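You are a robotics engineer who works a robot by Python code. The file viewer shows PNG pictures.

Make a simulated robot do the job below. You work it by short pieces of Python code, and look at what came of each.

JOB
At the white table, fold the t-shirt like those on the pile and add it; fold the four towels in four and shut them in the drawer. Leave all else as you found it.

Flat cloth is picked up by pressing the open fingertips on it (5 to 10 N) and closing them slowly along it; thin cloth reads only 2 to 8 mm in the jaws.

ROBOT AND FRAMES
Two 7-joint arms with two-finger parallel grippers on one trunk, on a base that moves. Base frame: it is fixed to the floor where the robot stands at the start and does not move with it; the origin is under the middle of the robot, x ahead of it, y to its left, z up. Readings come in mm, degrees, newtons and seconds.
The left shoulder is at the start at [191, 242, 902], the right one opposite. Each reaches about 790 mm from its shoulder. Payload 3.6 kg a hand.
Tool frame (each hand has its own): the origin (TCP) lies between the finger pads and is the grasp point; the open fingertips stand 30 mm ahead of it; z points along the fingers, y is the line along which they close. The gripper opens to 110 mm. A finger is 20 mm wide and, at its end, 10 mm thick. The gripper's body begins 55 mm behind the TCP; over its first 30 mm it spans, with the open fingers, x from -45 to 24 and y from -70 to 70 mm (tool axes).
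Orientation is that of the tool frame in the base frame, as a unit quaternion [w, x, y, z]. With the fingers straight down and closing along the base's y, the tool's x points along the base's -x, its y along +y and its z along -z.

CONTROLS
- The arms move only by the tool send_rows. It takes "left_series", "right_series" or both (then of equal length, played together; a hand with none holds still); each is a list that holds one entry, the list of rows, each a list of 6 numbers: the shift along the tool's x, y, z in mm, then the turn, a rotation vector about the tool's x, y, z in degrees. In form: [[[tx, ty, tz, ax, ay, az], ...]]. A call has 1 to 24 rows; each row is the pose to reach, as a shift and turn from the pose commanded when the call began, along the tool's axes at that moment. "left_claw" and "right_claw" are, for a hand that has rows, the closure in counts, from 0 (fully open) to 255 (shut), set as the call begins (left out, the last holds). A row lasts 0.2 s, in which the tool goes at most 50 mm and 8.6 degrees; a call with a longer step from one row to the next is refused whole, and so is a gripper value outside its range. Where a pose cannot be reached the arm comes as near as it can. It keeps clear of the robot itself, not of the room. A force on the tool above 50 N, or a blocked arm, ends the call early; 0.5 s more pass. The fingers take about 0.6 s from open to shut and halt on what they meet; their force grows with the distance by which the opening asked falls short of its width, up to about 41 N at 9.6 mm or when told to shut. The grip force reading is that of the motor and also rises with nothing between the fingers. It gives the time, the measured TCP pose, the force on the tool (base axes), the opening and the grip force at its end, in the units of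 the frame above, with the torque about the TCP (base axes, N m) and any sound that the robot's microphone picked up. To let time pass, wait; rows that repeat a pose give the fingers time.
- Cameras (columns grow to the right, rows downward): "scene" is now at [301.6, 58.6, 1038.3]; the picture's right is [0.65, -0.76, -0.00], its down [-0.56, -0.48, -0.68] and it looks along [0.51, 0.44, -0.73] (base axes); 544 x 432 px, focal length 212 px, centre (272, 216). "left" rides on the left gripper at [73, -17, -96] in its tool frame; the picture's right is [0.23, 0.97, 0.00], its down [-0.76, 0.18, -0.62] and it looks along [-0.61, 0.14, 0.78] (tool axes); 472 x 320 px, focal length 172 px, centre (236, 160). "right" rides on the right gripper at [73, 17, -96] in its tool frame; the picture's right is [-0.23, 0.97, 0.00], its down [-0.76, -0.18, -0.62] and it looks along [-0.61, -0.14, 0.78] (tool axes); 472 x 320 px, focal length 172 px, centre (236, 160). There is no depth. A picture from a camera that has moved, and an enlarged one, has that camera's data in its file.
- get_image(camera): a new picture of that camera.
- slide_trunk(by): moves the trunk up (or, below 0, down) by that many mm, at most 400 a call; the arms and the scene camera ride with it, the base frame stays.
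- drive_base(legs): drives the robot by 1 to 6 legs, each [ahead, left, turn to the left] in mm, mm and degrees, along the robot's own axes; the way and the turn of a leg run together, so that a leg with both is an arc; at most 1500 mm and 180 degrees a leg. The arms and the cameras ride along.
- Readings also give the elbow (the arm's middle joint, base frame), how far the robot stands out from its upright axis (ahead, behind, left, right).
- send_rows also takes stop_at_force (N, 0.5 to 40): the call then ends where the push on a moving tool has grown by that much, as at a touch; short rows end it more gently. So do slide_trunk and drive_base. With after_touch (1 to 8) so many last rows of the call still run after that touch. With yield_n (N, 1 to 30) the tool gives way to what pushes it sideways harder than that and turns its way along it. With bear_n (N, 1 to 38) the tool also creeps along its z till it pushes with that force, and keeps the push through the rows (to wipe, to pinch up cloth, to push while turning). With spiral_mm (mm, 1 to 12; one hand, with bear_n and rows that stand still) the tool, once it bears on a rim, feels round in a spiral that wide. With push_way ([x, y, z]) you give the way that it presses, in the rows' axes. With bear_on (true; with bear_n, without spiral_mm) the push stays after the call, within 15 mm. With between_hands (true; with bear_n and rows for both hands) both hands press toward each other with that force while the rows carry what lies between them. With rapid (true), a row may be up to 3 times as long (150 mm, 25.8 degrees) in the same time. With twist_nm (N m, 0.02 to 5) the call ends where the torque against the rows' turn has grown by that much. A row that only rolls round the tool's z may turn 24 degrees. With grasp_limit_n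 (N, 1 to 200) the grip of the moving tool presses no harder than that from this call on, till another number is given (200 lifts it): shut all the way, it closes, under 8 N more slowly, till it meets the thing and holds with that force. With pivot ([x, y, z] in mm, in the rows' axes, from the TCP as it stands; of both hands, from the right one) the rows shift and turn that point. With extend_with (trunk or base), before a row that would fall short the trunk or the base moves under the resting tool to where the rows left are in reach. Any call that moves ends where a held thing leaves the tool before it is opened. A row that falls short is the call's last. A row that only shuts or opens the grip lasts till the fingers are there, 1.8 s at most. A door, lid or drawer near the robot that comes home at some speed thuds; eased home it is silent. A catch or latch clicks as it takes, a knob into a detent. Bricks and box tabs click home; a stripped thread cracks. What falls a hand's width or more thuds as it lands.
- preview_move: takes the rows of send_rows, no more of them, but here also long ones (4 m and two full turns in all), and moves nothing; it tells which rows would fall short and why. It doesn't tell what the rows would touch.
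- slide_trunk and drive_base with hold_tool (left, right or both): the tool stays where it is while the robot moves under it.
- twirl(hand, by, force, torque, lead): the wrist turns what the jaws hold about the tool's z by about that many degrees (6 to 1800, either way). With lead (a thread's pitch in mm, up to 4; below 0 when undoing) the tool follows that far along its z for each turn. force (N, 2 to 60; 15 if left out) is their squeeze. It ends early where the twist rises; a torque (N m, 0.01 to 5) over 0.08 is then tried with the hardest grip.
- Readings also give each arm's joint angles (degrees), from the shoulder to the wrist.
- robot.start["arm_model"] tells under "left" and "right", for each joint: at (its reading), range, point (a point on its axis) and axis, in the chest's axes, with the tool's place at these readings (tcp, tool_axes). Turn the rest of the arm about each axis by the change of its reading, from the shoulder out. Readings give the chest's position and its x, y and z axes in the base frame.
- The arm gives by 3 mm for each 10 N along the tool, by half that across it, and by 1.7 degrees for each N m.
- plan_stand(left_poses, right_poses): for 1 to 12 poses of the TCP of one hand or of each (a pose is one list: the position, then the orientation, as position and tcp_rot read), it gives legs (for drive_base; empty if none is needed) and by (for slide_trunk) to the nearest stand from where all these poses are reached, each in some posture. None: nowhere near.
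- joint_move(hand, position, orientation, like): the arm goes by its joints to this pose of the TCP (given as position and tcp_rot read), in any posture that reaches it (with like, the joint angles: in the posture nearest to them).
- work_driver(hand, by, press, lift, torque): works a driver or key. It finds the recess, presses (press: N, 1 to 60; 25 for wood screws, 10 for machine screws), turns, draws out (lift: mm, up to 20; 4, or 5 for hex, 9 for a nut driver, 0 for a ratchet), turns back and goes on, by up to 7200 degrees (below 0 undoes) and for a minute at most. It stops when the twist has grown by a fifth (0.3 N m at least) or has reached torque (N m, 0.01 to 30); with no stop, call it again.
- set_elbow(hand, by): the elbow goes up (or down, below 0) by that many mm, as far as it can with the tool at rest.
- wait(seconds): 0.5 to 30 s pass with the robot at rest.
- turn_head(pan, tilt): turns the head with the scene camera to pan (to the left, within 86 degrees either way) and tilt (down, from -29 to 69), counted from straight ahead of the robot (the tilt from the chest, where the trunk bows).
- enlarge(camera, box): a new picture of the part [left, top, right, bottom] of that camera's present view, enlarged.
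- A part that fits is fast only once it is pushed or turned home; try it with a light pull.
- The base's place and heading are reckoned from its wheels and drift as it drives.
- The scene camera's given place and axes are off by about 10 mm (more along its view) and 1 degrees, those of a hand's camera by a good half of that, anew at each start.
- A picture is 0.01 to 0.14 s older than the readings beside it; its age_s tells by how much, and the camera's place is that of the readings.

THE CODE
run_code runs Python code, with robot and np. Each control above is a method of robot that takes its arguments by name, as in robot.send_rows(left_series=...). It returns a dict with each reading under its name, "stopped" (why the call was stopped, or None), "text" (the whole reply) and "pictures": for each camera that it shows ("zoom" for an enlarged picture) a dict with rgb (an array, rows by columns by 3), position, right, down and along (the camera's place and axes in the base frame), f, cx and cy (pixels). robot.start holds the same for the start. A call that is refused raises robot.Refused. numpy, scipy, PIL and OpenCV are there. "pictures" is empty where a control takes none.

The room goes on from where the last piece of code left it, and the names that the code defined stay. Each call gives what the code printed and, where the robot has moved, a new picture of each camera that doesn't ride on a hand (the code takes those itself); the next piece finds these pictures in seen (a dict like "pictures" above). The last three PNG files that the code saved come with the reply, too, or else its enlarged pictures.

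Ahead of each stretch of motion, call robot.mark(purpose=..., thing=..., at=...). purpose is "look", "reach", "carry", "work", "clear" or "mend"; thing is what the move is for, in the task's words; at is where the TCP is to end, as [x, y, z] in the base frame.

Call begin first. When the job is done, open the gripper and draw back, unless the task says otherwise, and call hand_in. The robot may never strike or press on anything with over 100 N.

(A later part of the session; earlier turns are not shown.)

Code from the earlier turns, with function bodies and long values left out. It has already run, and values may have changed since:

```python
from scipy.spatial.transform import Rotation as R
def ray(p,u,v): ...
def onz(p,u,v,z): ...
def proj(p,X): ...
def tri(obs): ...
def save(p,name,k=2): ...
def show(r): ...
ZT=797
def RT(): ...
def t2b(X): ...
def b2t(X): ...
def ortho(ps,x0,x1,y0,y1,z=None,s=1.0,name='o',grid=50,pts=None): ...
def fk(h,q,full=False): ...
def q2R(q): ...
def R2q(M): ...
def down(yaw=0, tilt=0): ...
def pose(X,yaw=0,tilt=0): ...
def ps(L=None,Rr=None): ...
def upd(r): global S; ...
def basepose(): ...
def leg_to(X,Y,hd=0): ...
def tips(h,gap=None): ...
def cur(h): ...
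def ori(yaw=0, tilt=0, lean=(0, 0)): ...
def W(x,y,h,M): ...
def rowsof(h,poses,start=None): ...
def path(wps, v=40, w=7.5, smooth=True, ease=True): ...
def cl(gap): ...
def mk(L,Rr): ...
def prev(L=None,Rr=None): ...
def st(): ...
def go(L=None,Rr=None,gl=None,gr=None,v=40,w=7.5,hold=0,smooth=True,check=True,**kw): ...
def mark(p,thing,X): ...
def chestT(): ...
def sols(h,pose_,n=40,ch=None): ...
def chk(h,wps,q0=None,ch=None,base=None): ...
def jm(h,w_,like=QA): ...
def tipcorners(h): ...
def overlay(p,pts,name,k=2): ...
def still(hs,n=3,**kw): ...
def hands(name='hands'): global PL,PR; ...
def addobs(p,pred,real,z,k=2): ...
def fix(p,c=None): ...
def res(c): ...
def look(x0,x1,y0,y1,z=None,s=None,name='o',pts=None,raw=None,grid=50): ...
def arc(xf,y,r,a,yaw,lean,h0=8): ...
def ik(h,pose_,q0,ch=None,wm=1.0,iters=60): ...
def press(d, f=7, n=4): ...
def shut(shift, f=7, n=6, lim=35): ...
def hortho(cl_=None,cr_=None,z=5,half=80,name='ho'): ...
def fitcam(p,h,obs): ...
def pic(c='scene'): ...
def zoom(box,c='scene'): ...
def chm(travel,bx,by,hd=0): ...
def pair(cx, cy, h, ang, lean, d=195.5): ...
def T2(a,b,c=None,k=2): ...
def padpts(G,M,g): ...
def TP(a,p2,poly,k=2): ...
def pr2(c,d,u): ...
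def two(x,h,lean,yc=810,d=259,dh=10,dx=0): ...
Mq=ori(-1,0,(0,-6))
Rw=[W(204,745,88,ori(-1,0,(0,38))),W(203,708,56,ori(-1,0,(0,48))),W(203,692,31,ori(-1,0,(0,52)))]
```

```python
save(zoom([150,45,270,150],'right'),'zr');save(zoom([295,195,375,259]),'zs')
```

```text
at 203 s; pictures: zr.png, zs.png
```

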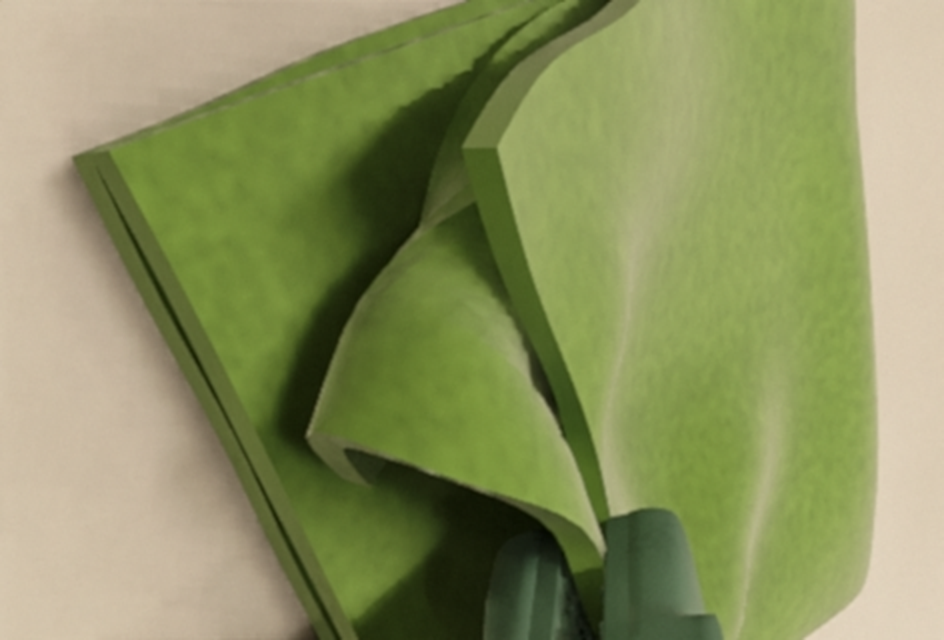

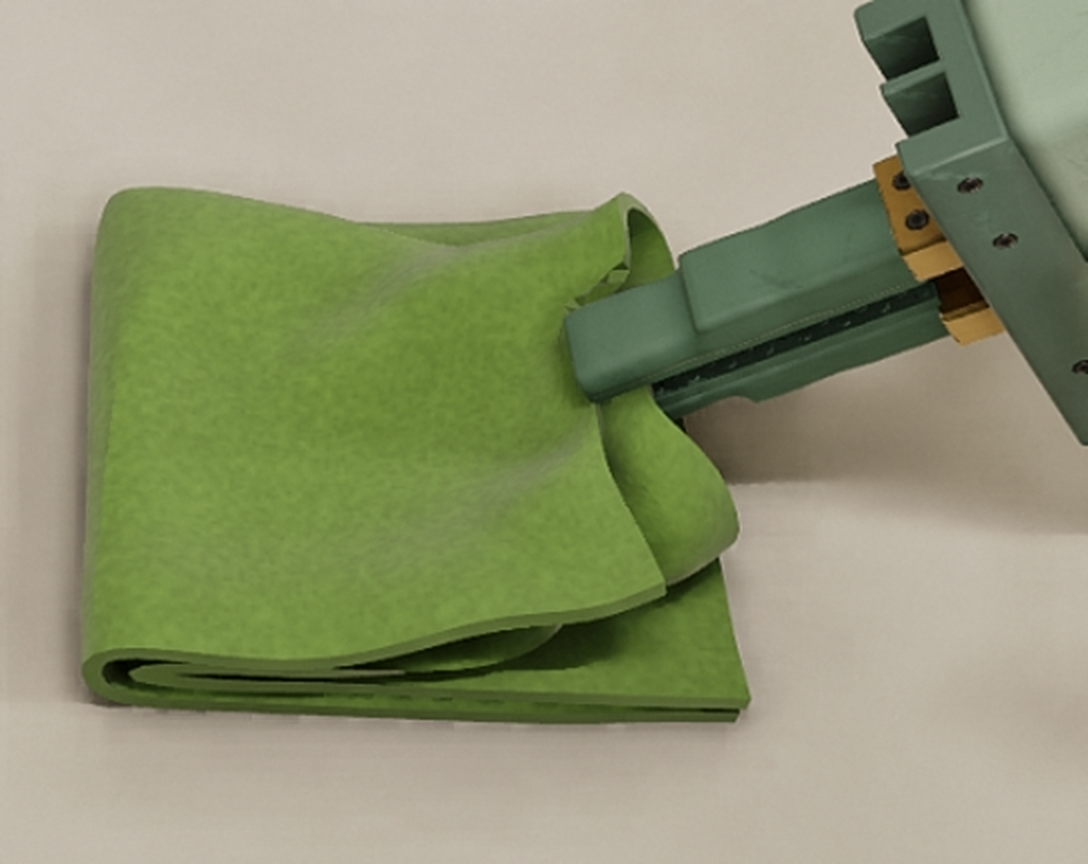

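```python
mark('mend','green towel',[203,697,28])
go(None,[W(203,720,68,ori(-1,0,(0,32))),W(204,765,97,ori(-1,0,(0,12)))],v=22,w=7)
save(zoom([130,20,310,150],'right'),'z0')
go(None,[W(203,725,76,ori(-1,0,(0,10))),W(203,703,48,ori(-1,0,(0,13))),W(203,697,28,ori(-1,0,(0,18)))],v=18);st()
save(zoom([130,30,310,160],'right'),'zr');save(zoom([295,185,375,259]),'zs')
```

```text
left tip [ 171.4 1199.7  161.4] z [ 13. -10. -99.] y [65. 76.  1.] F [-0.3 -0.1  0. ] gap 18.4 gf 0.0 q [  77.   59.  -71.  103.  112. -102.   33.] elb [ -93. 1391. 1161.]
right tip [203.  695.7  27.7] z [  0.  31. -95.] y [ 2. 95. 31.] F [-0.2 -0.4  0.6] gap 4.4 gf 34.2 q [ 57.  38. -60.  80. 102. -93.  62.] elb [ -48.  484. 1060.]
base [-328.3  891.4    0.7] t 207.3 stopped None
at 207 s; pictures: scene, z0.png, zr.png, zs.png
```

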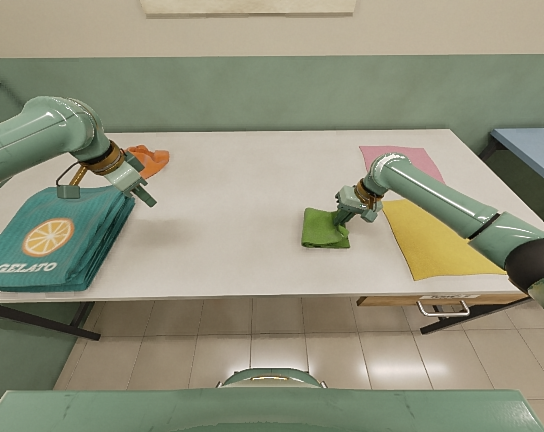

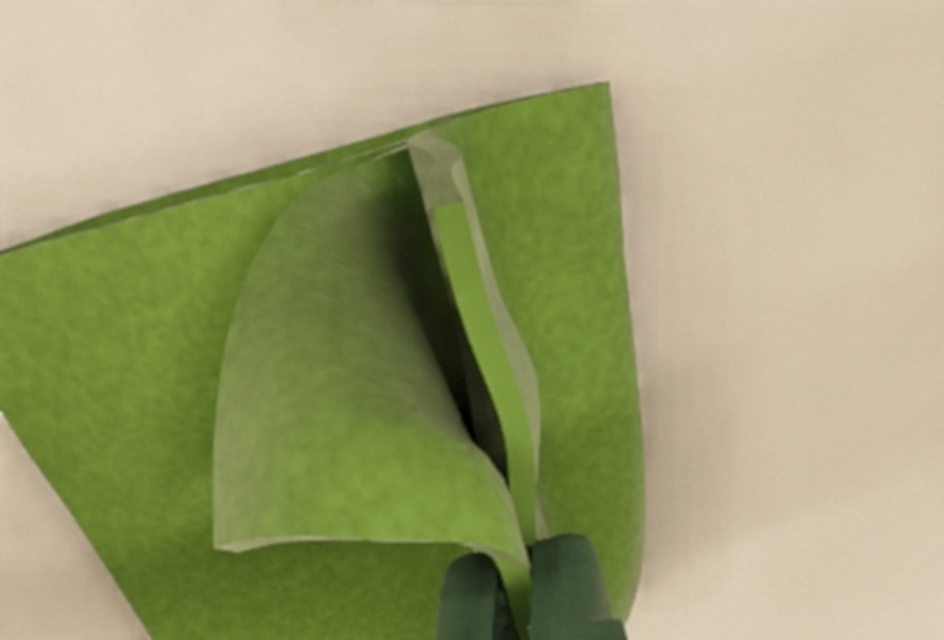

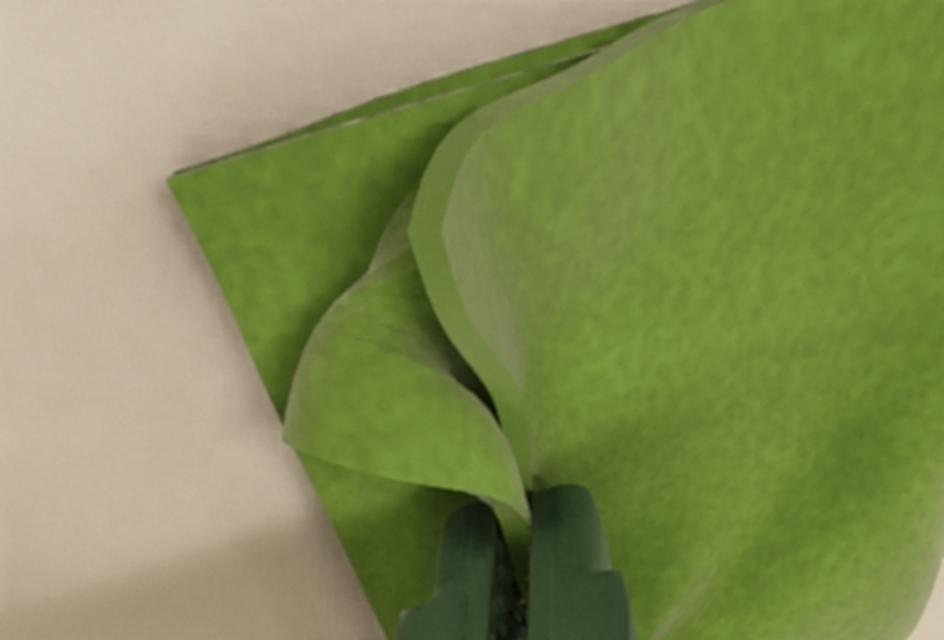

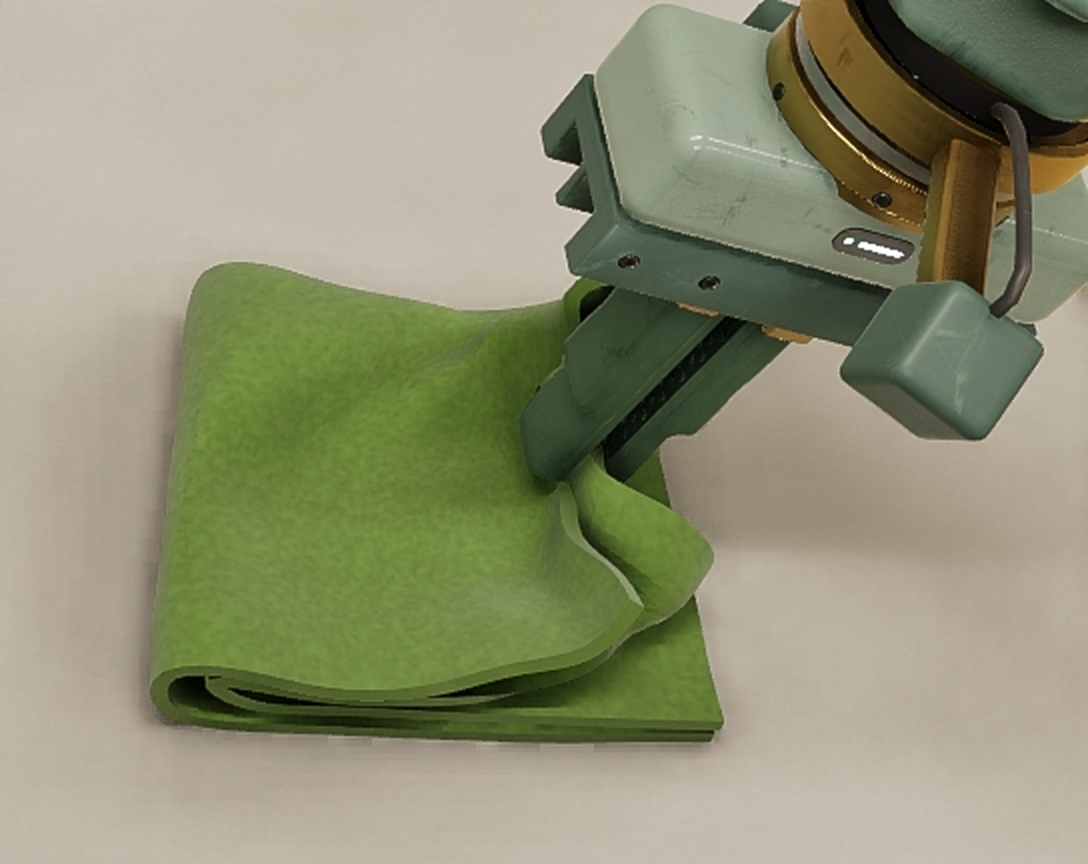

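```python
Rw=[W(207,698,40,ori(-1,-28,(0,18)))]
a=prev(None,Rw)
if 'every row' in a['text']:
    go(None,Rw,v=15,w=6);st()
    save(zoom([130,30,310,160],'right'),'zr');save(zoom([295,185,375,259]),'zs')
```

```text
every row is in reach
left tip [ 171.4 1199.9  161.4] z [ 13. -10. -99.] y [65. 76.  1.] F [-0.3  0.1 -0.2] gap 18.4 gf 0.0 q [  77.   59.  -71.  103.  111. -102.   33.] elb [ -93. 1391. 1162.]
right tip [205.6 699.   39.9] z [-47.  29. -83.] y [ 2. 95. 31.] F [-0.1  0.  -0.1] gap 4.4 gf 34.1 q [  75.    7.  -55.   12.  119. -128.   46.] elb [  35.  643. 1114.]
base [-328.3  891.4    0.7] t 208.9 stopped None
at 209 s; pictures: scene, zr.png, zs.png
```

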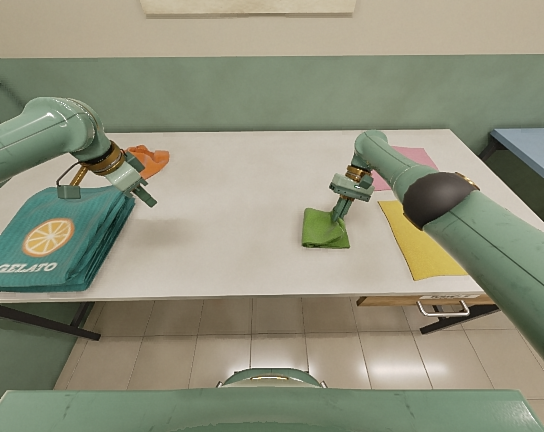

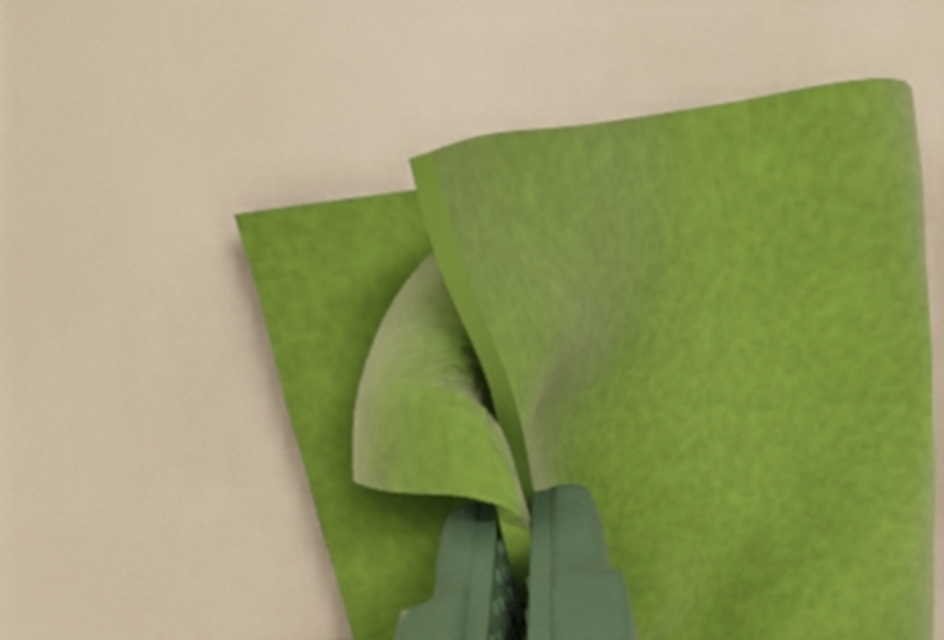

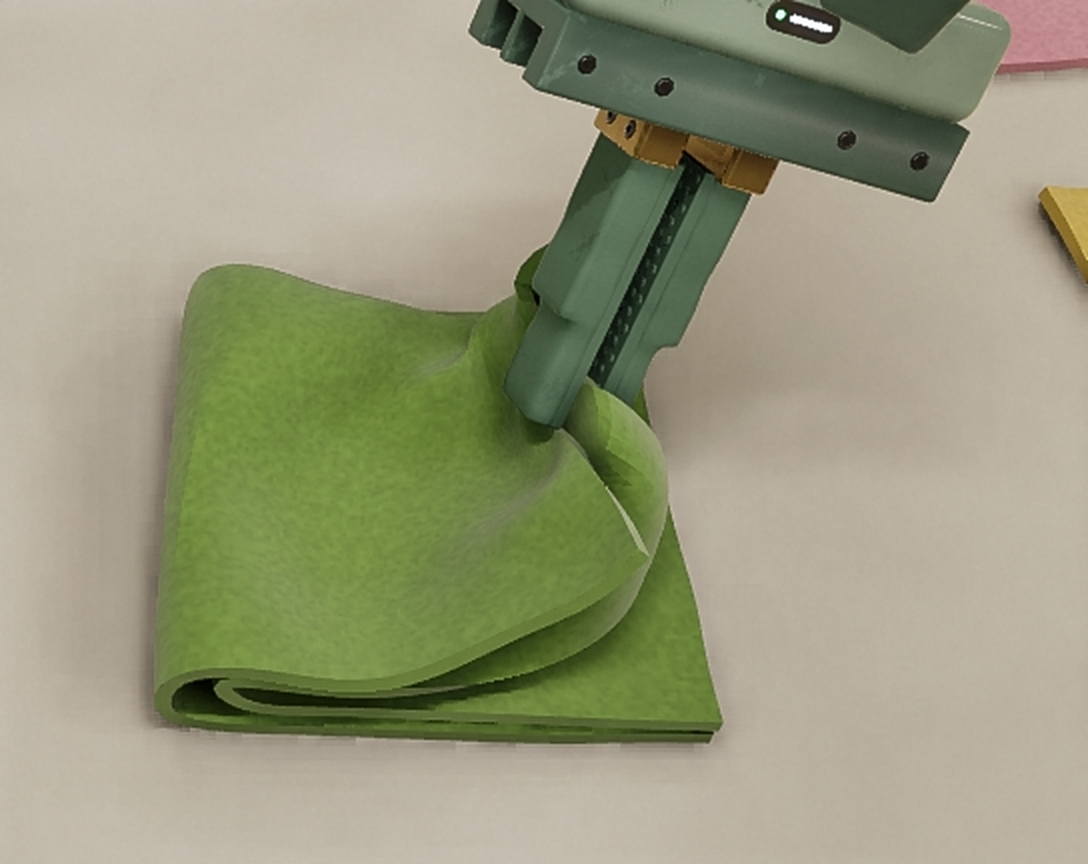

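```python
Rw=[W(192,715,66,ori(-1,-10,(0,22))),W(172,725,72,ori(-1,0,(0,24)))]
go(None,Rw,v=16,w=6)
save(zoom([130,30,310,160],'right'),'z0')
Rw=[W(180,708,50,ori(-1,0,(0,26))),W(198,700,36,ori(-1,0,(0,28))),W(210,697,25,ori(-1,0,(0,30)))]
go(None,Rw,v=12,w=6);st()
save(zoom([130,30,310,160],'right'),'zr');save(zoom([295,185,375,259]),'zs')
```

```text
left tip [ 171.6 1199.8  161.2] z [ 13. -10. -99.] y [65. 76.  1.] F [-0.5  0.1 -0.5] gap 18.4 gf 0.0 q [  77.   59.  -71.  103.  111. -101.   33.] elb [ -93. 1391. 1162.]
right tip [210.4 697.7  24.7] z [ -1.  50. -87.] y [ 1. 87. 50.] F [-0.4  0.2  0.5] gap 4.1 gf 33.4 q [  44.   28.  -31.   72.  101. -105.   52.] elb [ -70.  520. 1007.]
base [-328.4  891.5    0.7] t 212.3 stopped None
at 212 s; pictures: scene, z0.png, zr.png, zs.png
```

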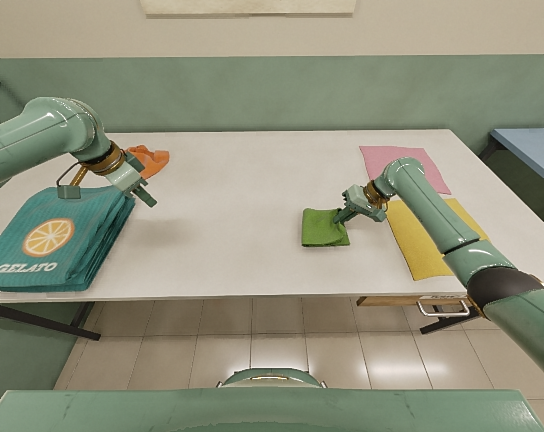

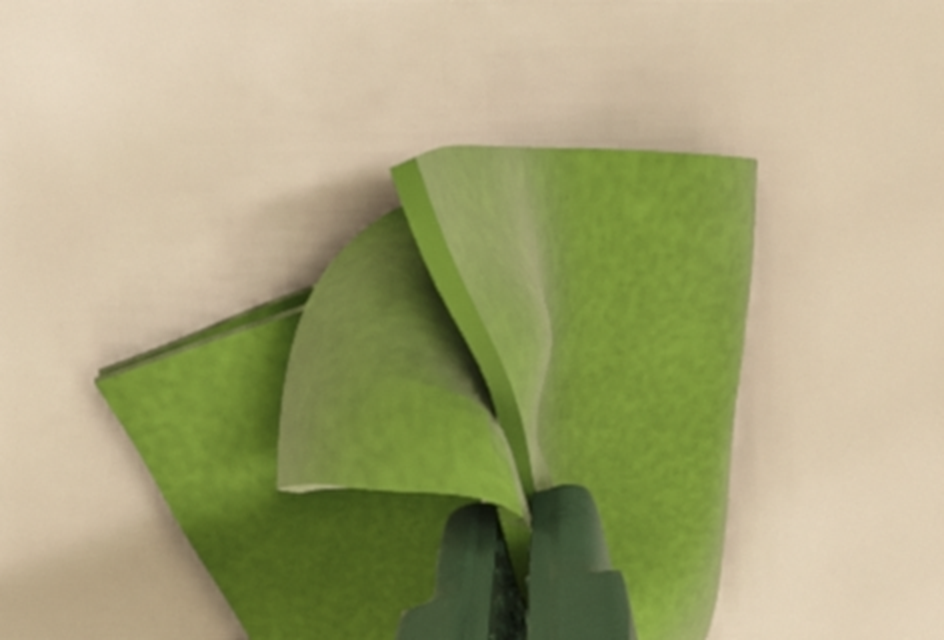

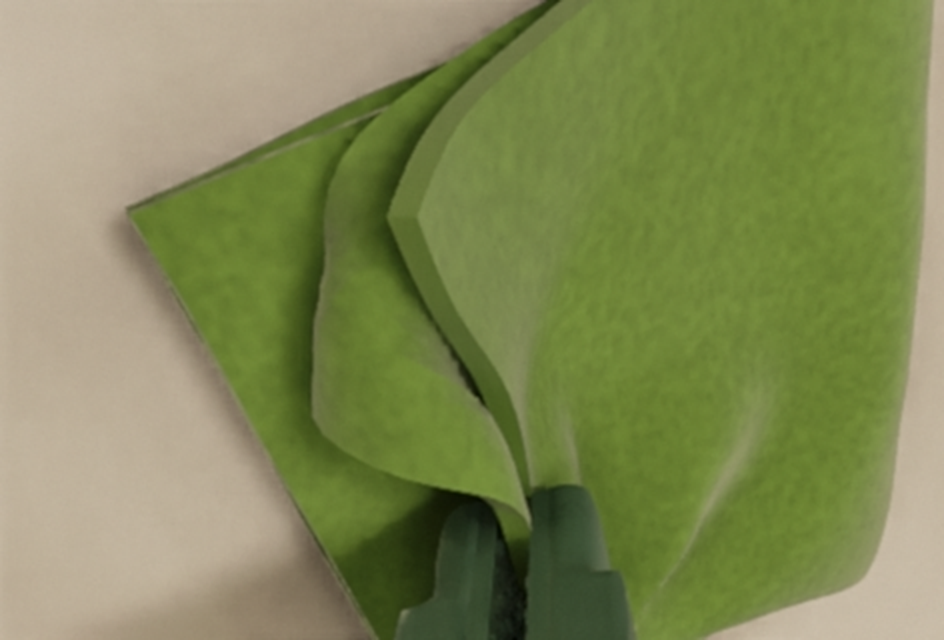

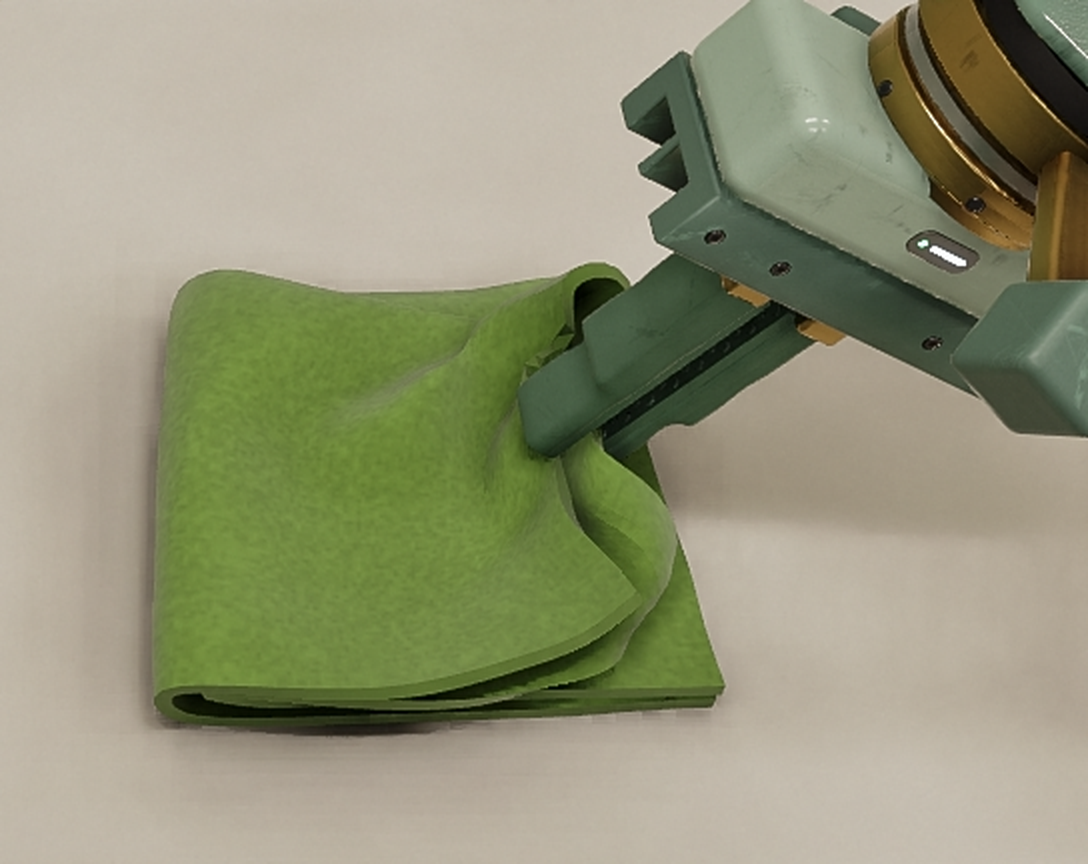

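```python
mark('clear','green towel',[170,640,80])
go(None,[W(206,695,28,ori(-1,0,(0,30))),W(204,668,50,ori(-1,0,(0,30))),W(190,640,75,ori(5,0,(0,26)))],v=10,gr=20);st()
save(zoom([130,30,370,190],'right'),'zr');save(zoom([295,195,375,259]),'zs')
```

```text
left tip [ 171.5 1199.7  161.3] z [ 13. -10. -99.] y [65. 76.  1.] F [-0.4  0.1 -0.5] gap 18.4 gf 0.1 q [  77.   59.  -71.  103.  111. -101.   33.] elb [ -93. 1391. 1162.]
right tip [189.4 639.4  75.4] z [  0.  44. -90.] y [-8. 89. 44.] F [ 0.   0.  -0.1] gap 20.2 gf 0.1 q [  43.   39.  -29.   84.  110. -113.   54.] elb [ -89.  471. 1029.]
base [-328.3  891.4    0.7] t 214.7 stopped None
at 215 s; pictures: scene, zr.png, zs.png
```

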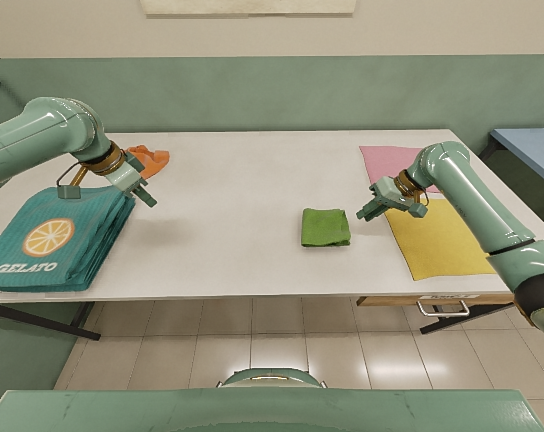

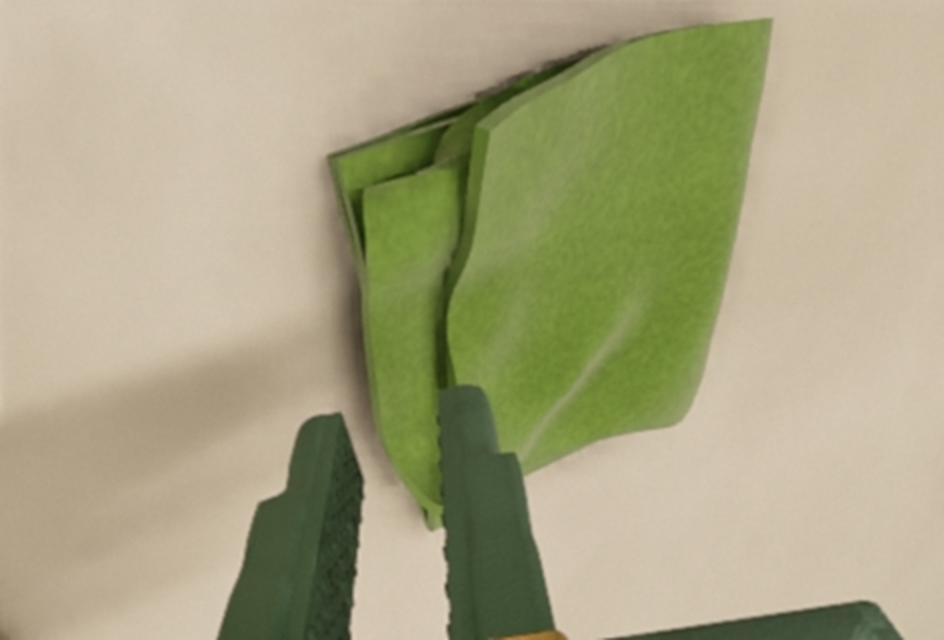

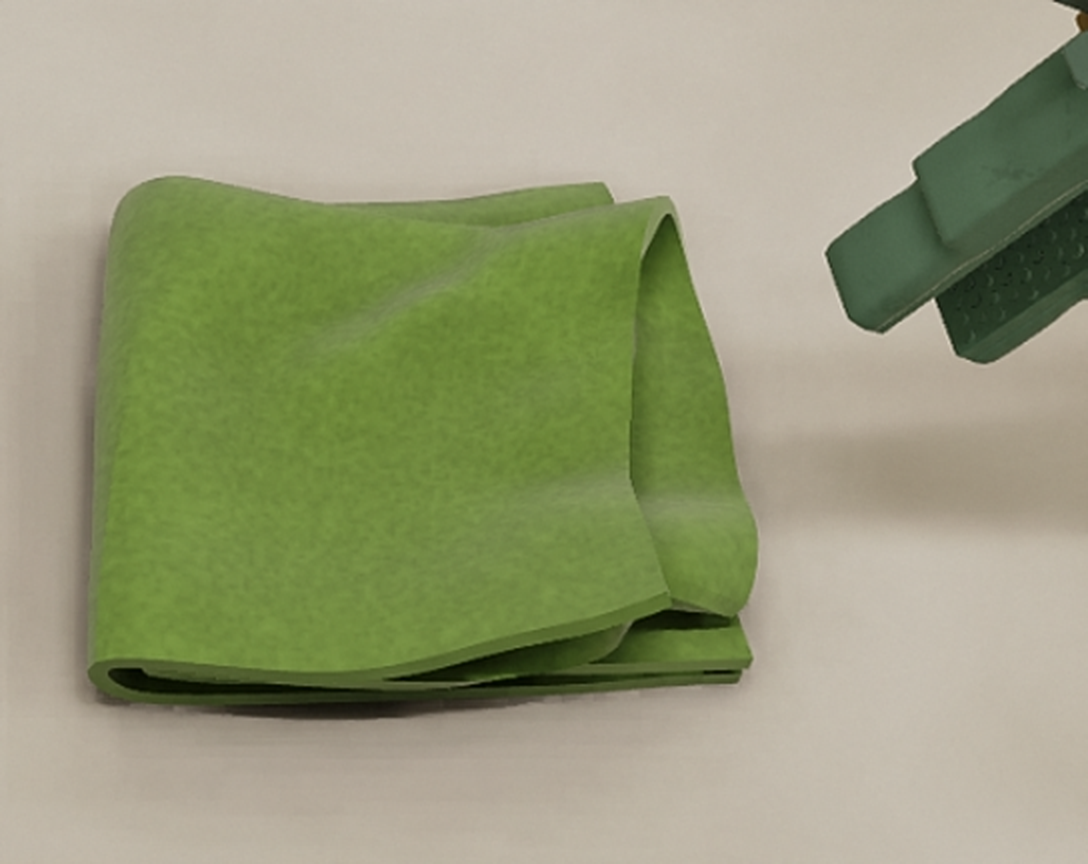

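```python
Z=look(80,330,600,900,z=ZT+12,name='g')
Mo=ori(-40,15)
Lw=[W(315,1130,130,Mo)];Rw=[W(140,690,180,ori(50,35))]
a=prev(Lw,Rw)
if 'every row' in a['text']:
    mark('reach','orange towel',[400,1425,5]);go(Lw,Rw,gl=34,gr=36)
    r=upd(robot.drive_base(legs=[leg_to(-245,1190)]));st()
    Z=look(320,700,1280,1620,z=ZT+4);hortho((420,1430),None,z=4,half=90)
```

```text
every row is in reach
left tip [ 403.8 1412.9  129.5] z [ 20. -18. -96.] y [65. 76. -1.] F [-0.3  0.1 -0.2] gap 34.5 gf 0.1 q [ 78.  31. -68.  63. 102. -93.  15.] elb [  92. 1563. 1135.]
right tip [223.  975.5 179.3] z [ 37.  43. -82.] y [-76.  65.  -0.] F [-0.1 -0.1  0.3] gap 36.1 gf 0.0 q [  30.   44.  -16.  125.   97. -107.   27.] elb [ -64.  732. 1014.]
base [-242.1 1185.3   -0.2] t 219.3 stopped None
at 219 s; pictures: scene, g.png, o.png, ho.png
```

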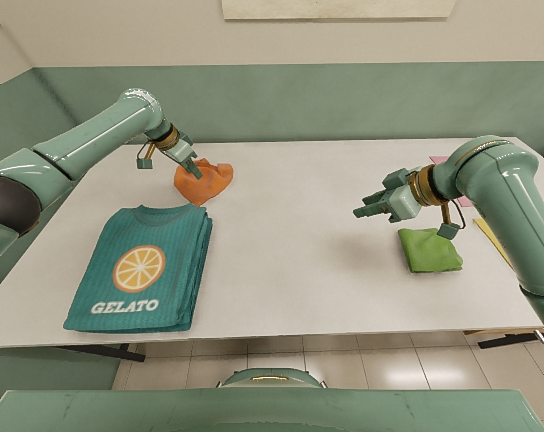

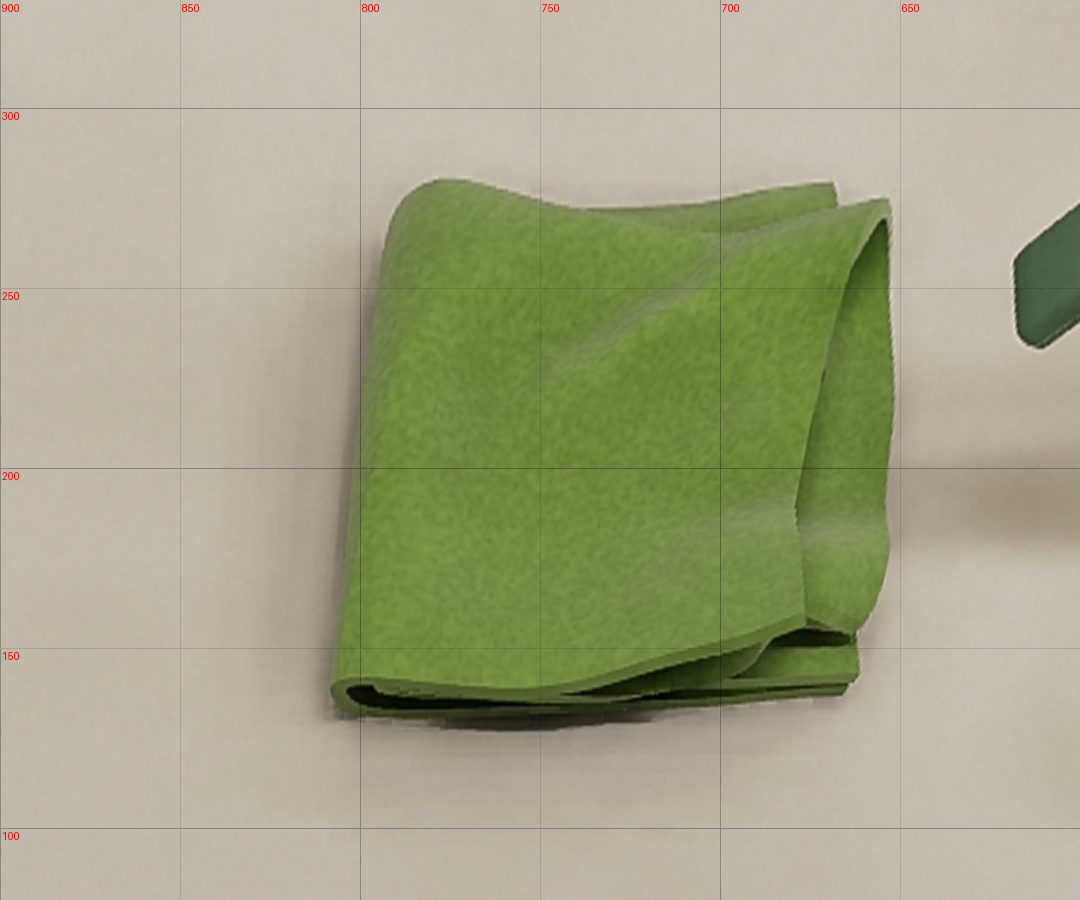

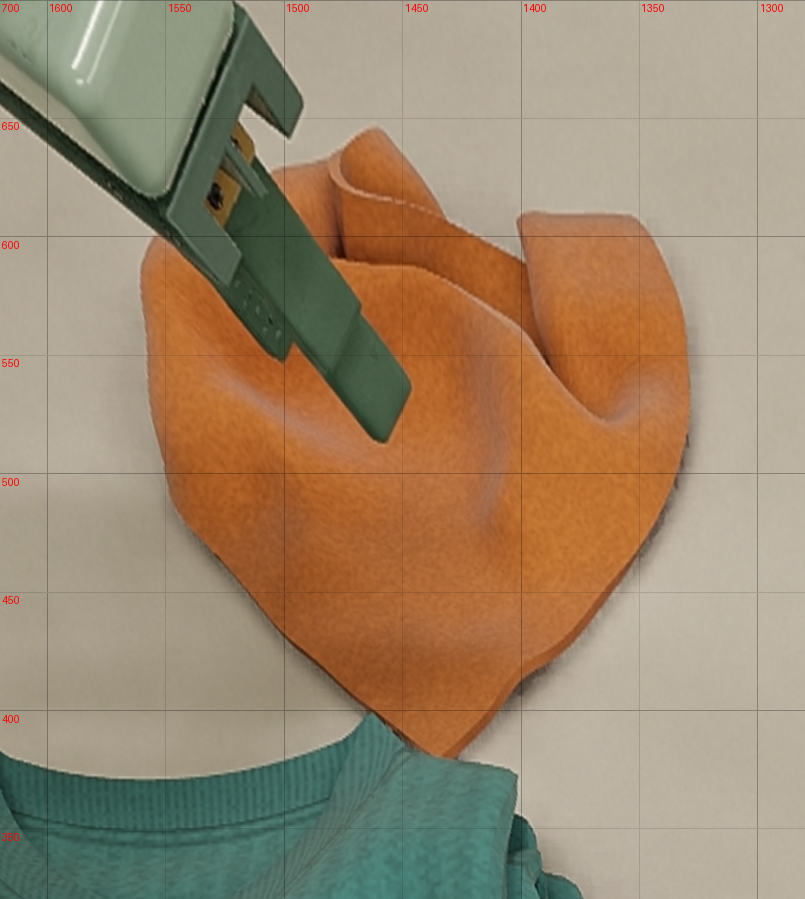

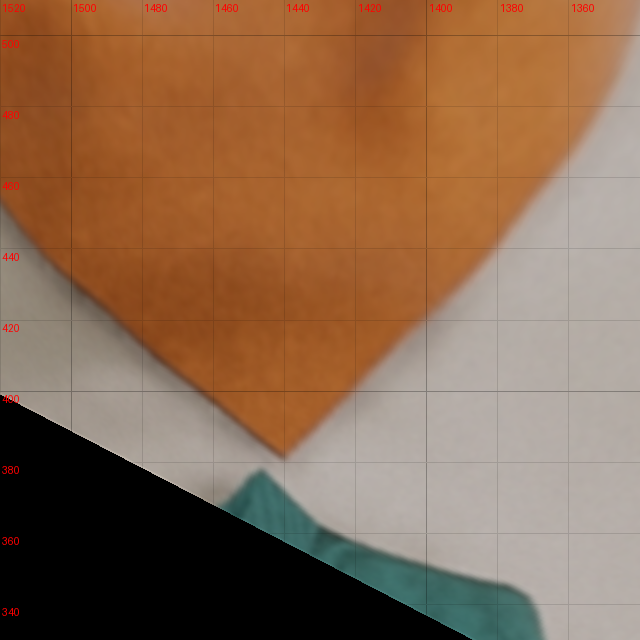

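```python
Mo=ori(-45.5,11,(2.8,2.8))
a=prev([W(405,1434,8,Mo)],None)
if 'every row' in a['text']:
    mark('reach','orange towel',[405,1434,4])
    go([W(410,1428,60,Mo),W(405,1434,16,Mo)],None,gl=32,v=30)
    press({'left':W(404,1435,9,Mo)},f=7,n=4);st();save(zoom([140,60,340,196],'left'),'z0')
    shut({'left':(10,10)},f=7);st();save(zoom([140,60,340,196],'left'),'z1')
```

```text
every row is in reach
left tip [ 404.9 1435.2    7. ] z [ 18.  -9. -98.] y [71. 70.  6.] F [-2.1  0.9  8.2] gap 31.5 gf 0.0 q [ 70.  22. -69.  44.  90. -80.  -5.] elb [  93. 1521. 1088.]
right tip [222.1 975.1 179.3] z [ 37.  44. -82.] y [-76.  65.  -0.] F [-0.   0.2 -0.1] gap 36.1 gf 0.0 q [  30.   44.  -16.  125.   97. -107.   27.] elb [ -65.  734. 1014.]
base [-242.1 1185.3   -0.2] t 222.2 stopped None
left tip [ 415.  1443.9    7.2] z [ 17.  -9. -98.] y [71. 70.  6.] F [-1.1 -0.3  6.6] gap 2.8 gf 41.2 q [ 71.  20. -68.  36.  90. -79. -10.] elb [ 100. 1507. 1093.]
right tip [222.1 975.  179.5] z [ 37.  44. -82.] y [-76.  65.  -0.] F [-0.2  0.  -0.2] gap 36.1 gf 0.1 q [  30.   44.  -16.  125.   97. -107.   27.] elb [ -64.  732. 1014.]
base [-242.1 1185.3   -0.2] t 223.6 stopped None
at 224 s; pictures: scene, z0.png, z1.png
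```

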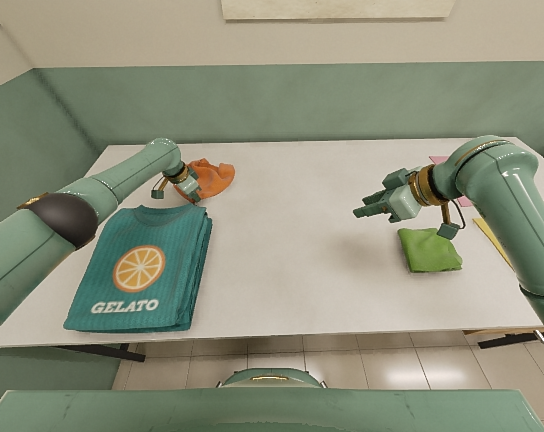

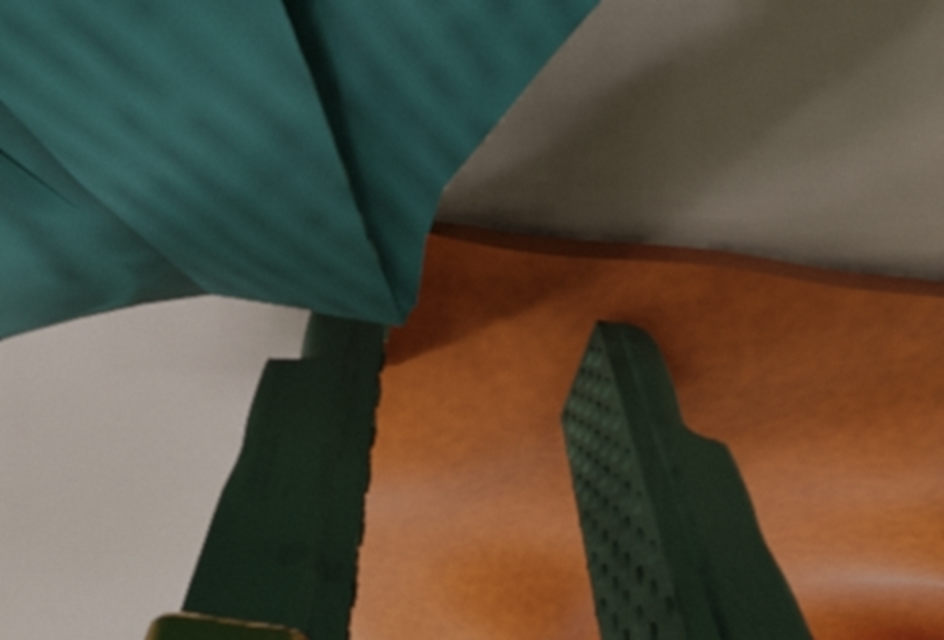

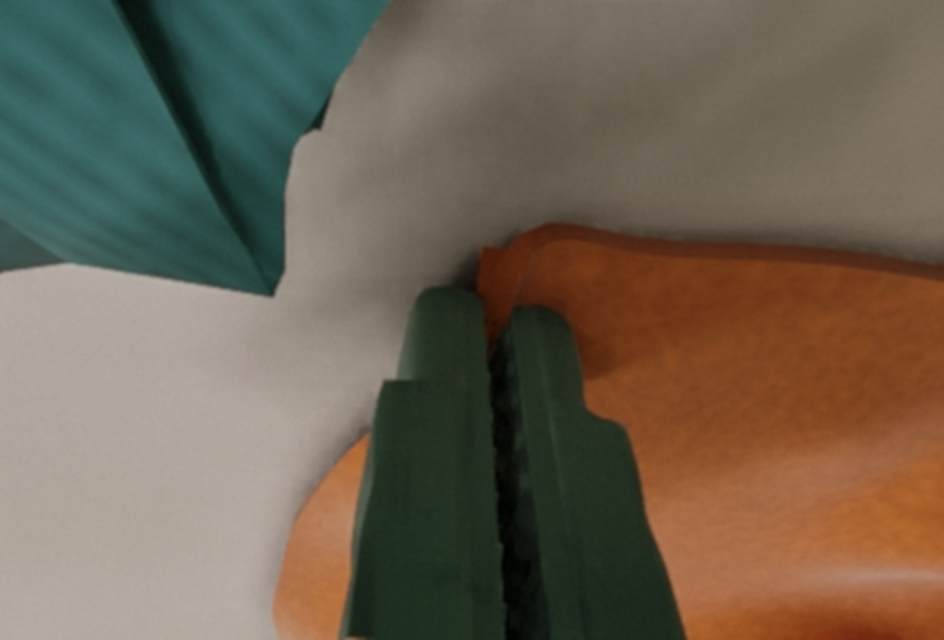

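```python
Lw=[W(428,1430,90,ori(-50,8,(8,0))),W(425,1370,280,ori(-70,2,(22,0))),W(360,1290,445,ori(-90,0,(30,0)))]
a=prev(Lw,None)
if 'every row' in a['text']:
    mark('carry','orange towel',[272,1125,445]);go(Lw,None,v=30)
    r=upd(robot.drive_base(legs=[leg_to(-330,1020)]));r=upd(robot.wait(seconds=1.5));st()
    Zg=zoom([140,60,340,220]);save(Zg,'zg');Zgl=zoom([60,0,300,165],'left');save(Zgl,'zgl')
```

```text
every row is in reach
left tip [ 271.8 1133.3  440.8] z [ 50.   0. -87.] y [87.  1. 50.] F [-0.4  0.  -0.5] gap 2.8 gf 40.9 q [ 111.   21.  -71.   81.  117. -126.   10.] elb [  24. 1351. 1299.]
right tip [140.4 817.6 179.4] z [ 37.  44. -82.] y [-77.  64.  -0.] F [ 0.4 -0.5 -0.4] gap 36.1 gf 0.1 q [  30.   44.  -16.  125.   97. -107.   27.] elb [-144.  572. 1014.]
base [-324.6 1024.2    0.5] t 231.6 stopped None
at 232 s; pictures: scene, zg.png, zgl.png
```

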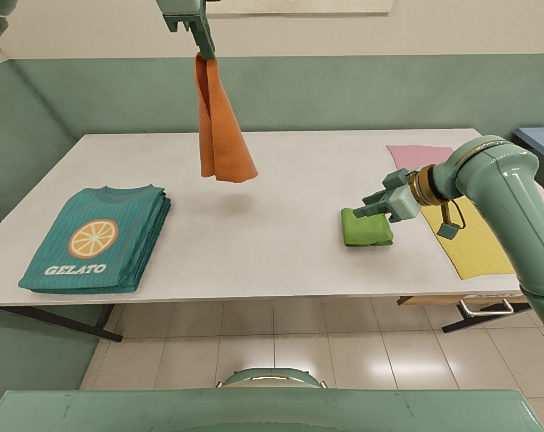

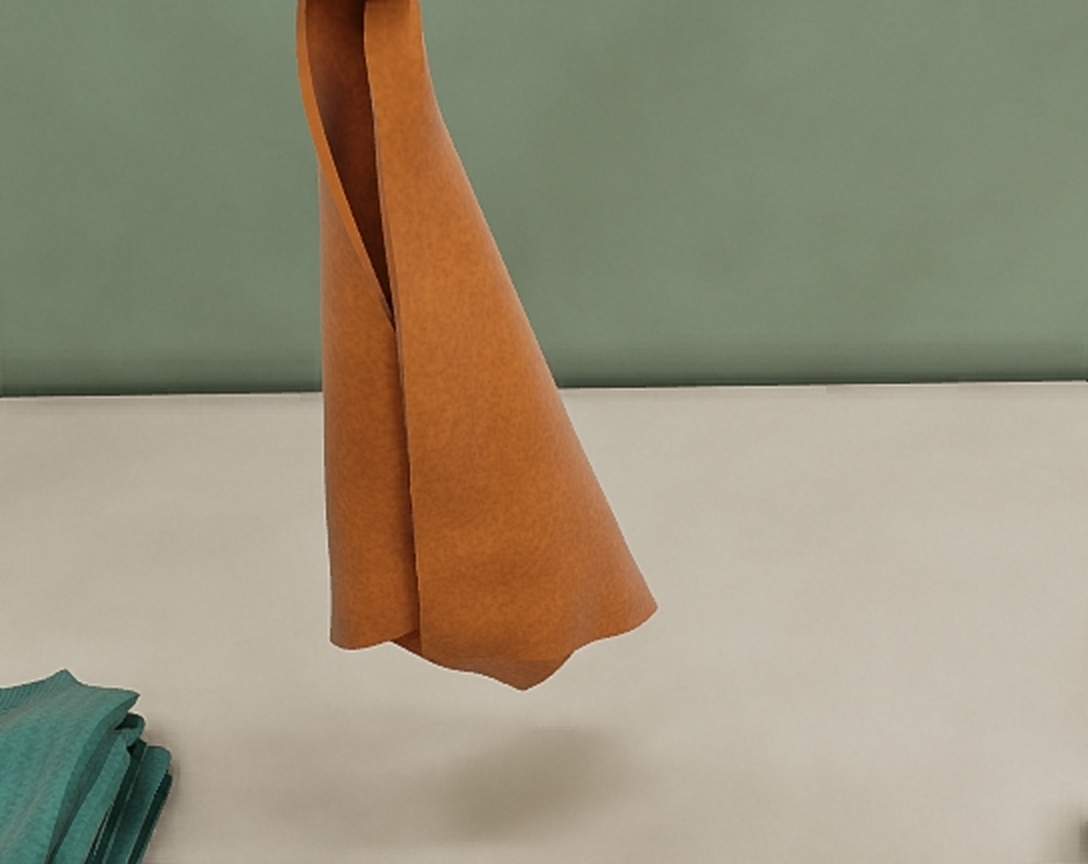

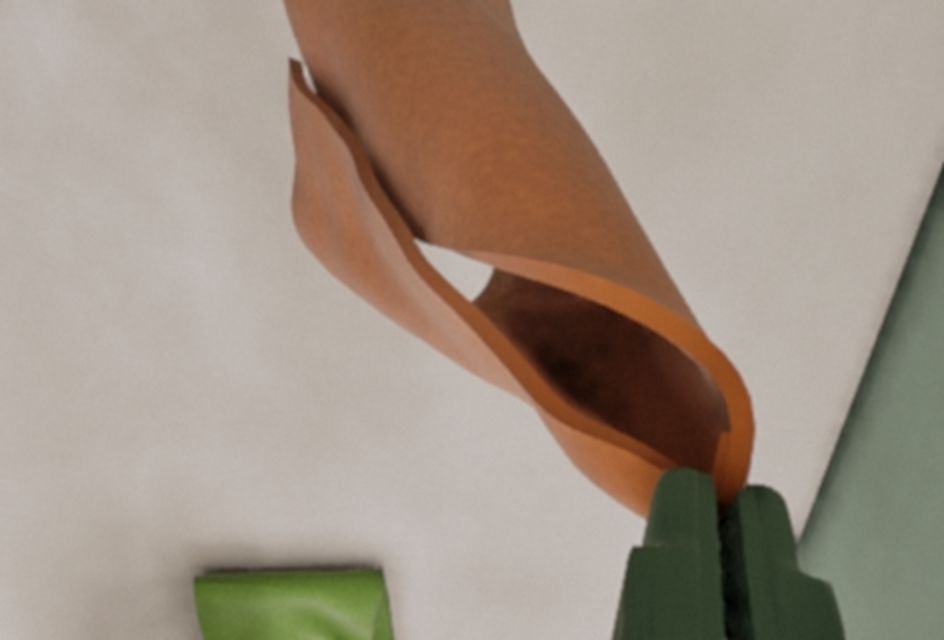

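```python
print('B',T2((Zg,421,652),(Zgl,295,62)))
up=[(295,62),(345,130),(385,200),(420,255),(480,320),(530,380),(590,425),(670,465)];lo=[(295,62),(290,110),(295,160),(293,210),(320,262),(400,322),(520,395)]
for a in[(417,590),(412,520),(402,380),(385,220)]: print('up',TP((Zg,*a),Zgl,up))
for a in[(470,660),(520,660),(575,652),(620,632)]: print('lo',TP((Zg,*a),Zgl,lo))
```

```text
B (array([ 236.2, 1170.3,  173.9]), array([3., 3.]))
up (array([ 241.9, 1163.1,  209.1]), array([0.1, 0.1]), array([333.5, 114.3]))
up (array([ 243.3, 1157.8,  247.2]), array([0., 0.]), array([358.3, 153.3]))
up (array([ 245. , 1148.4,  312.6]), array([0., 0.]), array([411. , 240.9]))
up (array([ 250.9, 1143. ,  371.1]), array([0.1, 0.1]), array([495.4, 338.5]))
lo (array([ 231.4, 1142.6,  174.8]), array([0.1, 0.1]), array([294.6, 156.2]))
lo (array([ 230.9, 1118.2,  175.4]), array([0.1, 0.1]), array([300.6, 224.7]))
lo (array([ 248.5, 1094.1,  164.4]), array([0.1, 0.1]), array([346.7, 282. ]))
lo (array([ 275. , 1073.6,  154.1]), array([0.1, 0.1]), array([403.1, 323.9]))
at 232 s; pictures: none, as the robot has not moved
```

```python
def rotz(M,a): return R.from_euler('z',a,degrees=True).as_matrix()@M
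Ml=cur('left')[1]
Lw=[W(280,1125,441,rotz(ori(-90,0,(24,0)),55)),W(290,1120,441,rotz(ori(-90,0,(18,0)),112))]
Rw=[W(130,900,190,ori(38,50)),W(150,990,205,ori(24,62))]
a=prev(Lw,Rw);chk('left',Lw);chk('right',Rw+[W(290,1085,178,ori(22,68))])
if 'every row' in a['text']:
    mark('reach','orange towel',[290,1085,178]);go(Lw,Rw,v=25,w=6,gr=28,hold=4);st()
    Zg=zoom([170,110,320,230]);save(Zg,'zg');Zgl=zoom([60,0,300,165],'left');save(Zgl,'zgl');Zgr=zoom([140,50,340,186],'right');save(Zgr,'zgr')
```

```text
left hand would fall short: row 2 (row 2: the arm is stretched; short by 17.0 mm and 42.0 degrees; no clear posture reaches the last pose from here; it does with the base 100.0 mm ahead and 0.0 to the left and the trunk moved by 150.0; with extend_with the robot looks for a place from which the rows are in reach)
left [ 280. 1125.  441.] e 0 m 21 [ 122.   -2.  -93.   41.  139. -140.   56.] elb [  16. 1226. 1348.]
left [ 290. 1120.  441.] e 43 m 7 [ 119.  -14.  -83.   11.  146. -157.  109.] elb [   9. 1165. 1331.]
right [130. 900. 190.] e 0 m 7 [ 31.  46. -36. 137.  62. -83.  48.] elb [-144.  569. 1017.]
right [150. 990. 205.] e 0 m 10 [ 33.  24. -51. 134.  28. -94.  69.] elb [-114.  676.  960.]
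right [ 290. 1085.  178.] e 0 m 34 [ 55.  11. -66.  93.  13. -67.  76.] elb [ -23.  750. 1014.]
at 234 s; pictures: scene
```

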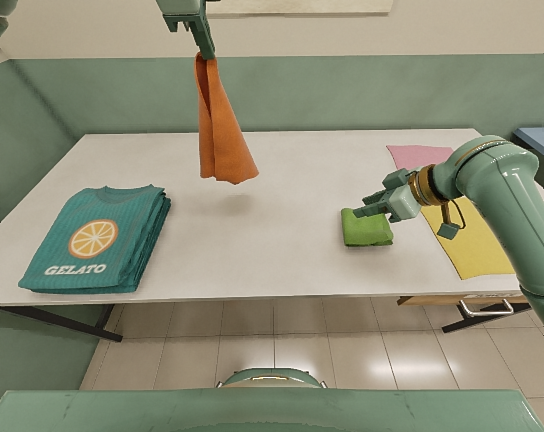

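```python
Lw=[W(268,1135,435,ori(-35,5,(16,0))),W(262,1135,428,ori(22,12))]
Rw=[W(130,890,190,ori(40,48)),W(160,990,190,ori(28,58))]
a=prev(Lw,Rw);chk('left',Lw);chk('right',Rw+[W(262,1100,165,ori(22,66))])
if 'every row' in a['text']:
    mark('reach','orange towel',[262,1100,165]);go(Lw,Rw,v=25,w=6,gr=28,hold=4);st()
    Zg=zoom([170,110,320,230]);save(Zg,'zg');Zgl=zoom([60,0,300,165],'left');save(Zgl,'zgl');Zgr=zoom([140,50,340,186],'right');save(Zgr,'zgr')
```

```text
every row is in reach
left [ 268. 1135.  435.] e 0 m 34 [ 118.   20.  -81.   71.  130. -119.   56.] elb [  16. 1347. 1328.]
left [ 262. 1135.  428.] e 0 m 21 [ 122.   12.  -91.   58.  143. -128.  113.] elb [  16. 1302. 1348.]
right [130. 890. 190.] e 0 m 8 [ 32.  48. -35. 136.  68. -82.  45.] elb [-143.  560. 1027.]
right [160. 990. 190.] e 0 m 13 [ 39.  28. -53. 131.  36. -90.  68.] elb [-94. 655. 982.]
right [ 262. 1100.  165.] e 0 m 32 [ 53.   9. -68.  96.  14. -73.  79.] elb [ -29.  759. 1006.]
left tip [ 261.9 1135.6  428.7] z [ 19.   8. -98.] y [-37.  93.   0.] F [-0.5  0.1 -0.7] gap 2.8 gf 41.5 q [ 127.   11. -100.   58.  147. -121.  108.] elb [   7. 1301. 1367.]
right tip [159.9 990.4 190. ] z [ 75.  40. -53.] y [-47.  88.  -0.] F [-0.1 -0.2 -0.1] gap 28.3 gf 0.0 q [ 21.  11. -34. 131.  34. -94.  43.] elb [-160.  739.  922.]
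base [-324.6 1024.2    0.5] t 239.8 stopped None
at 240 s; pictures: scene, zg.png, zgl.png, zgr.png
```

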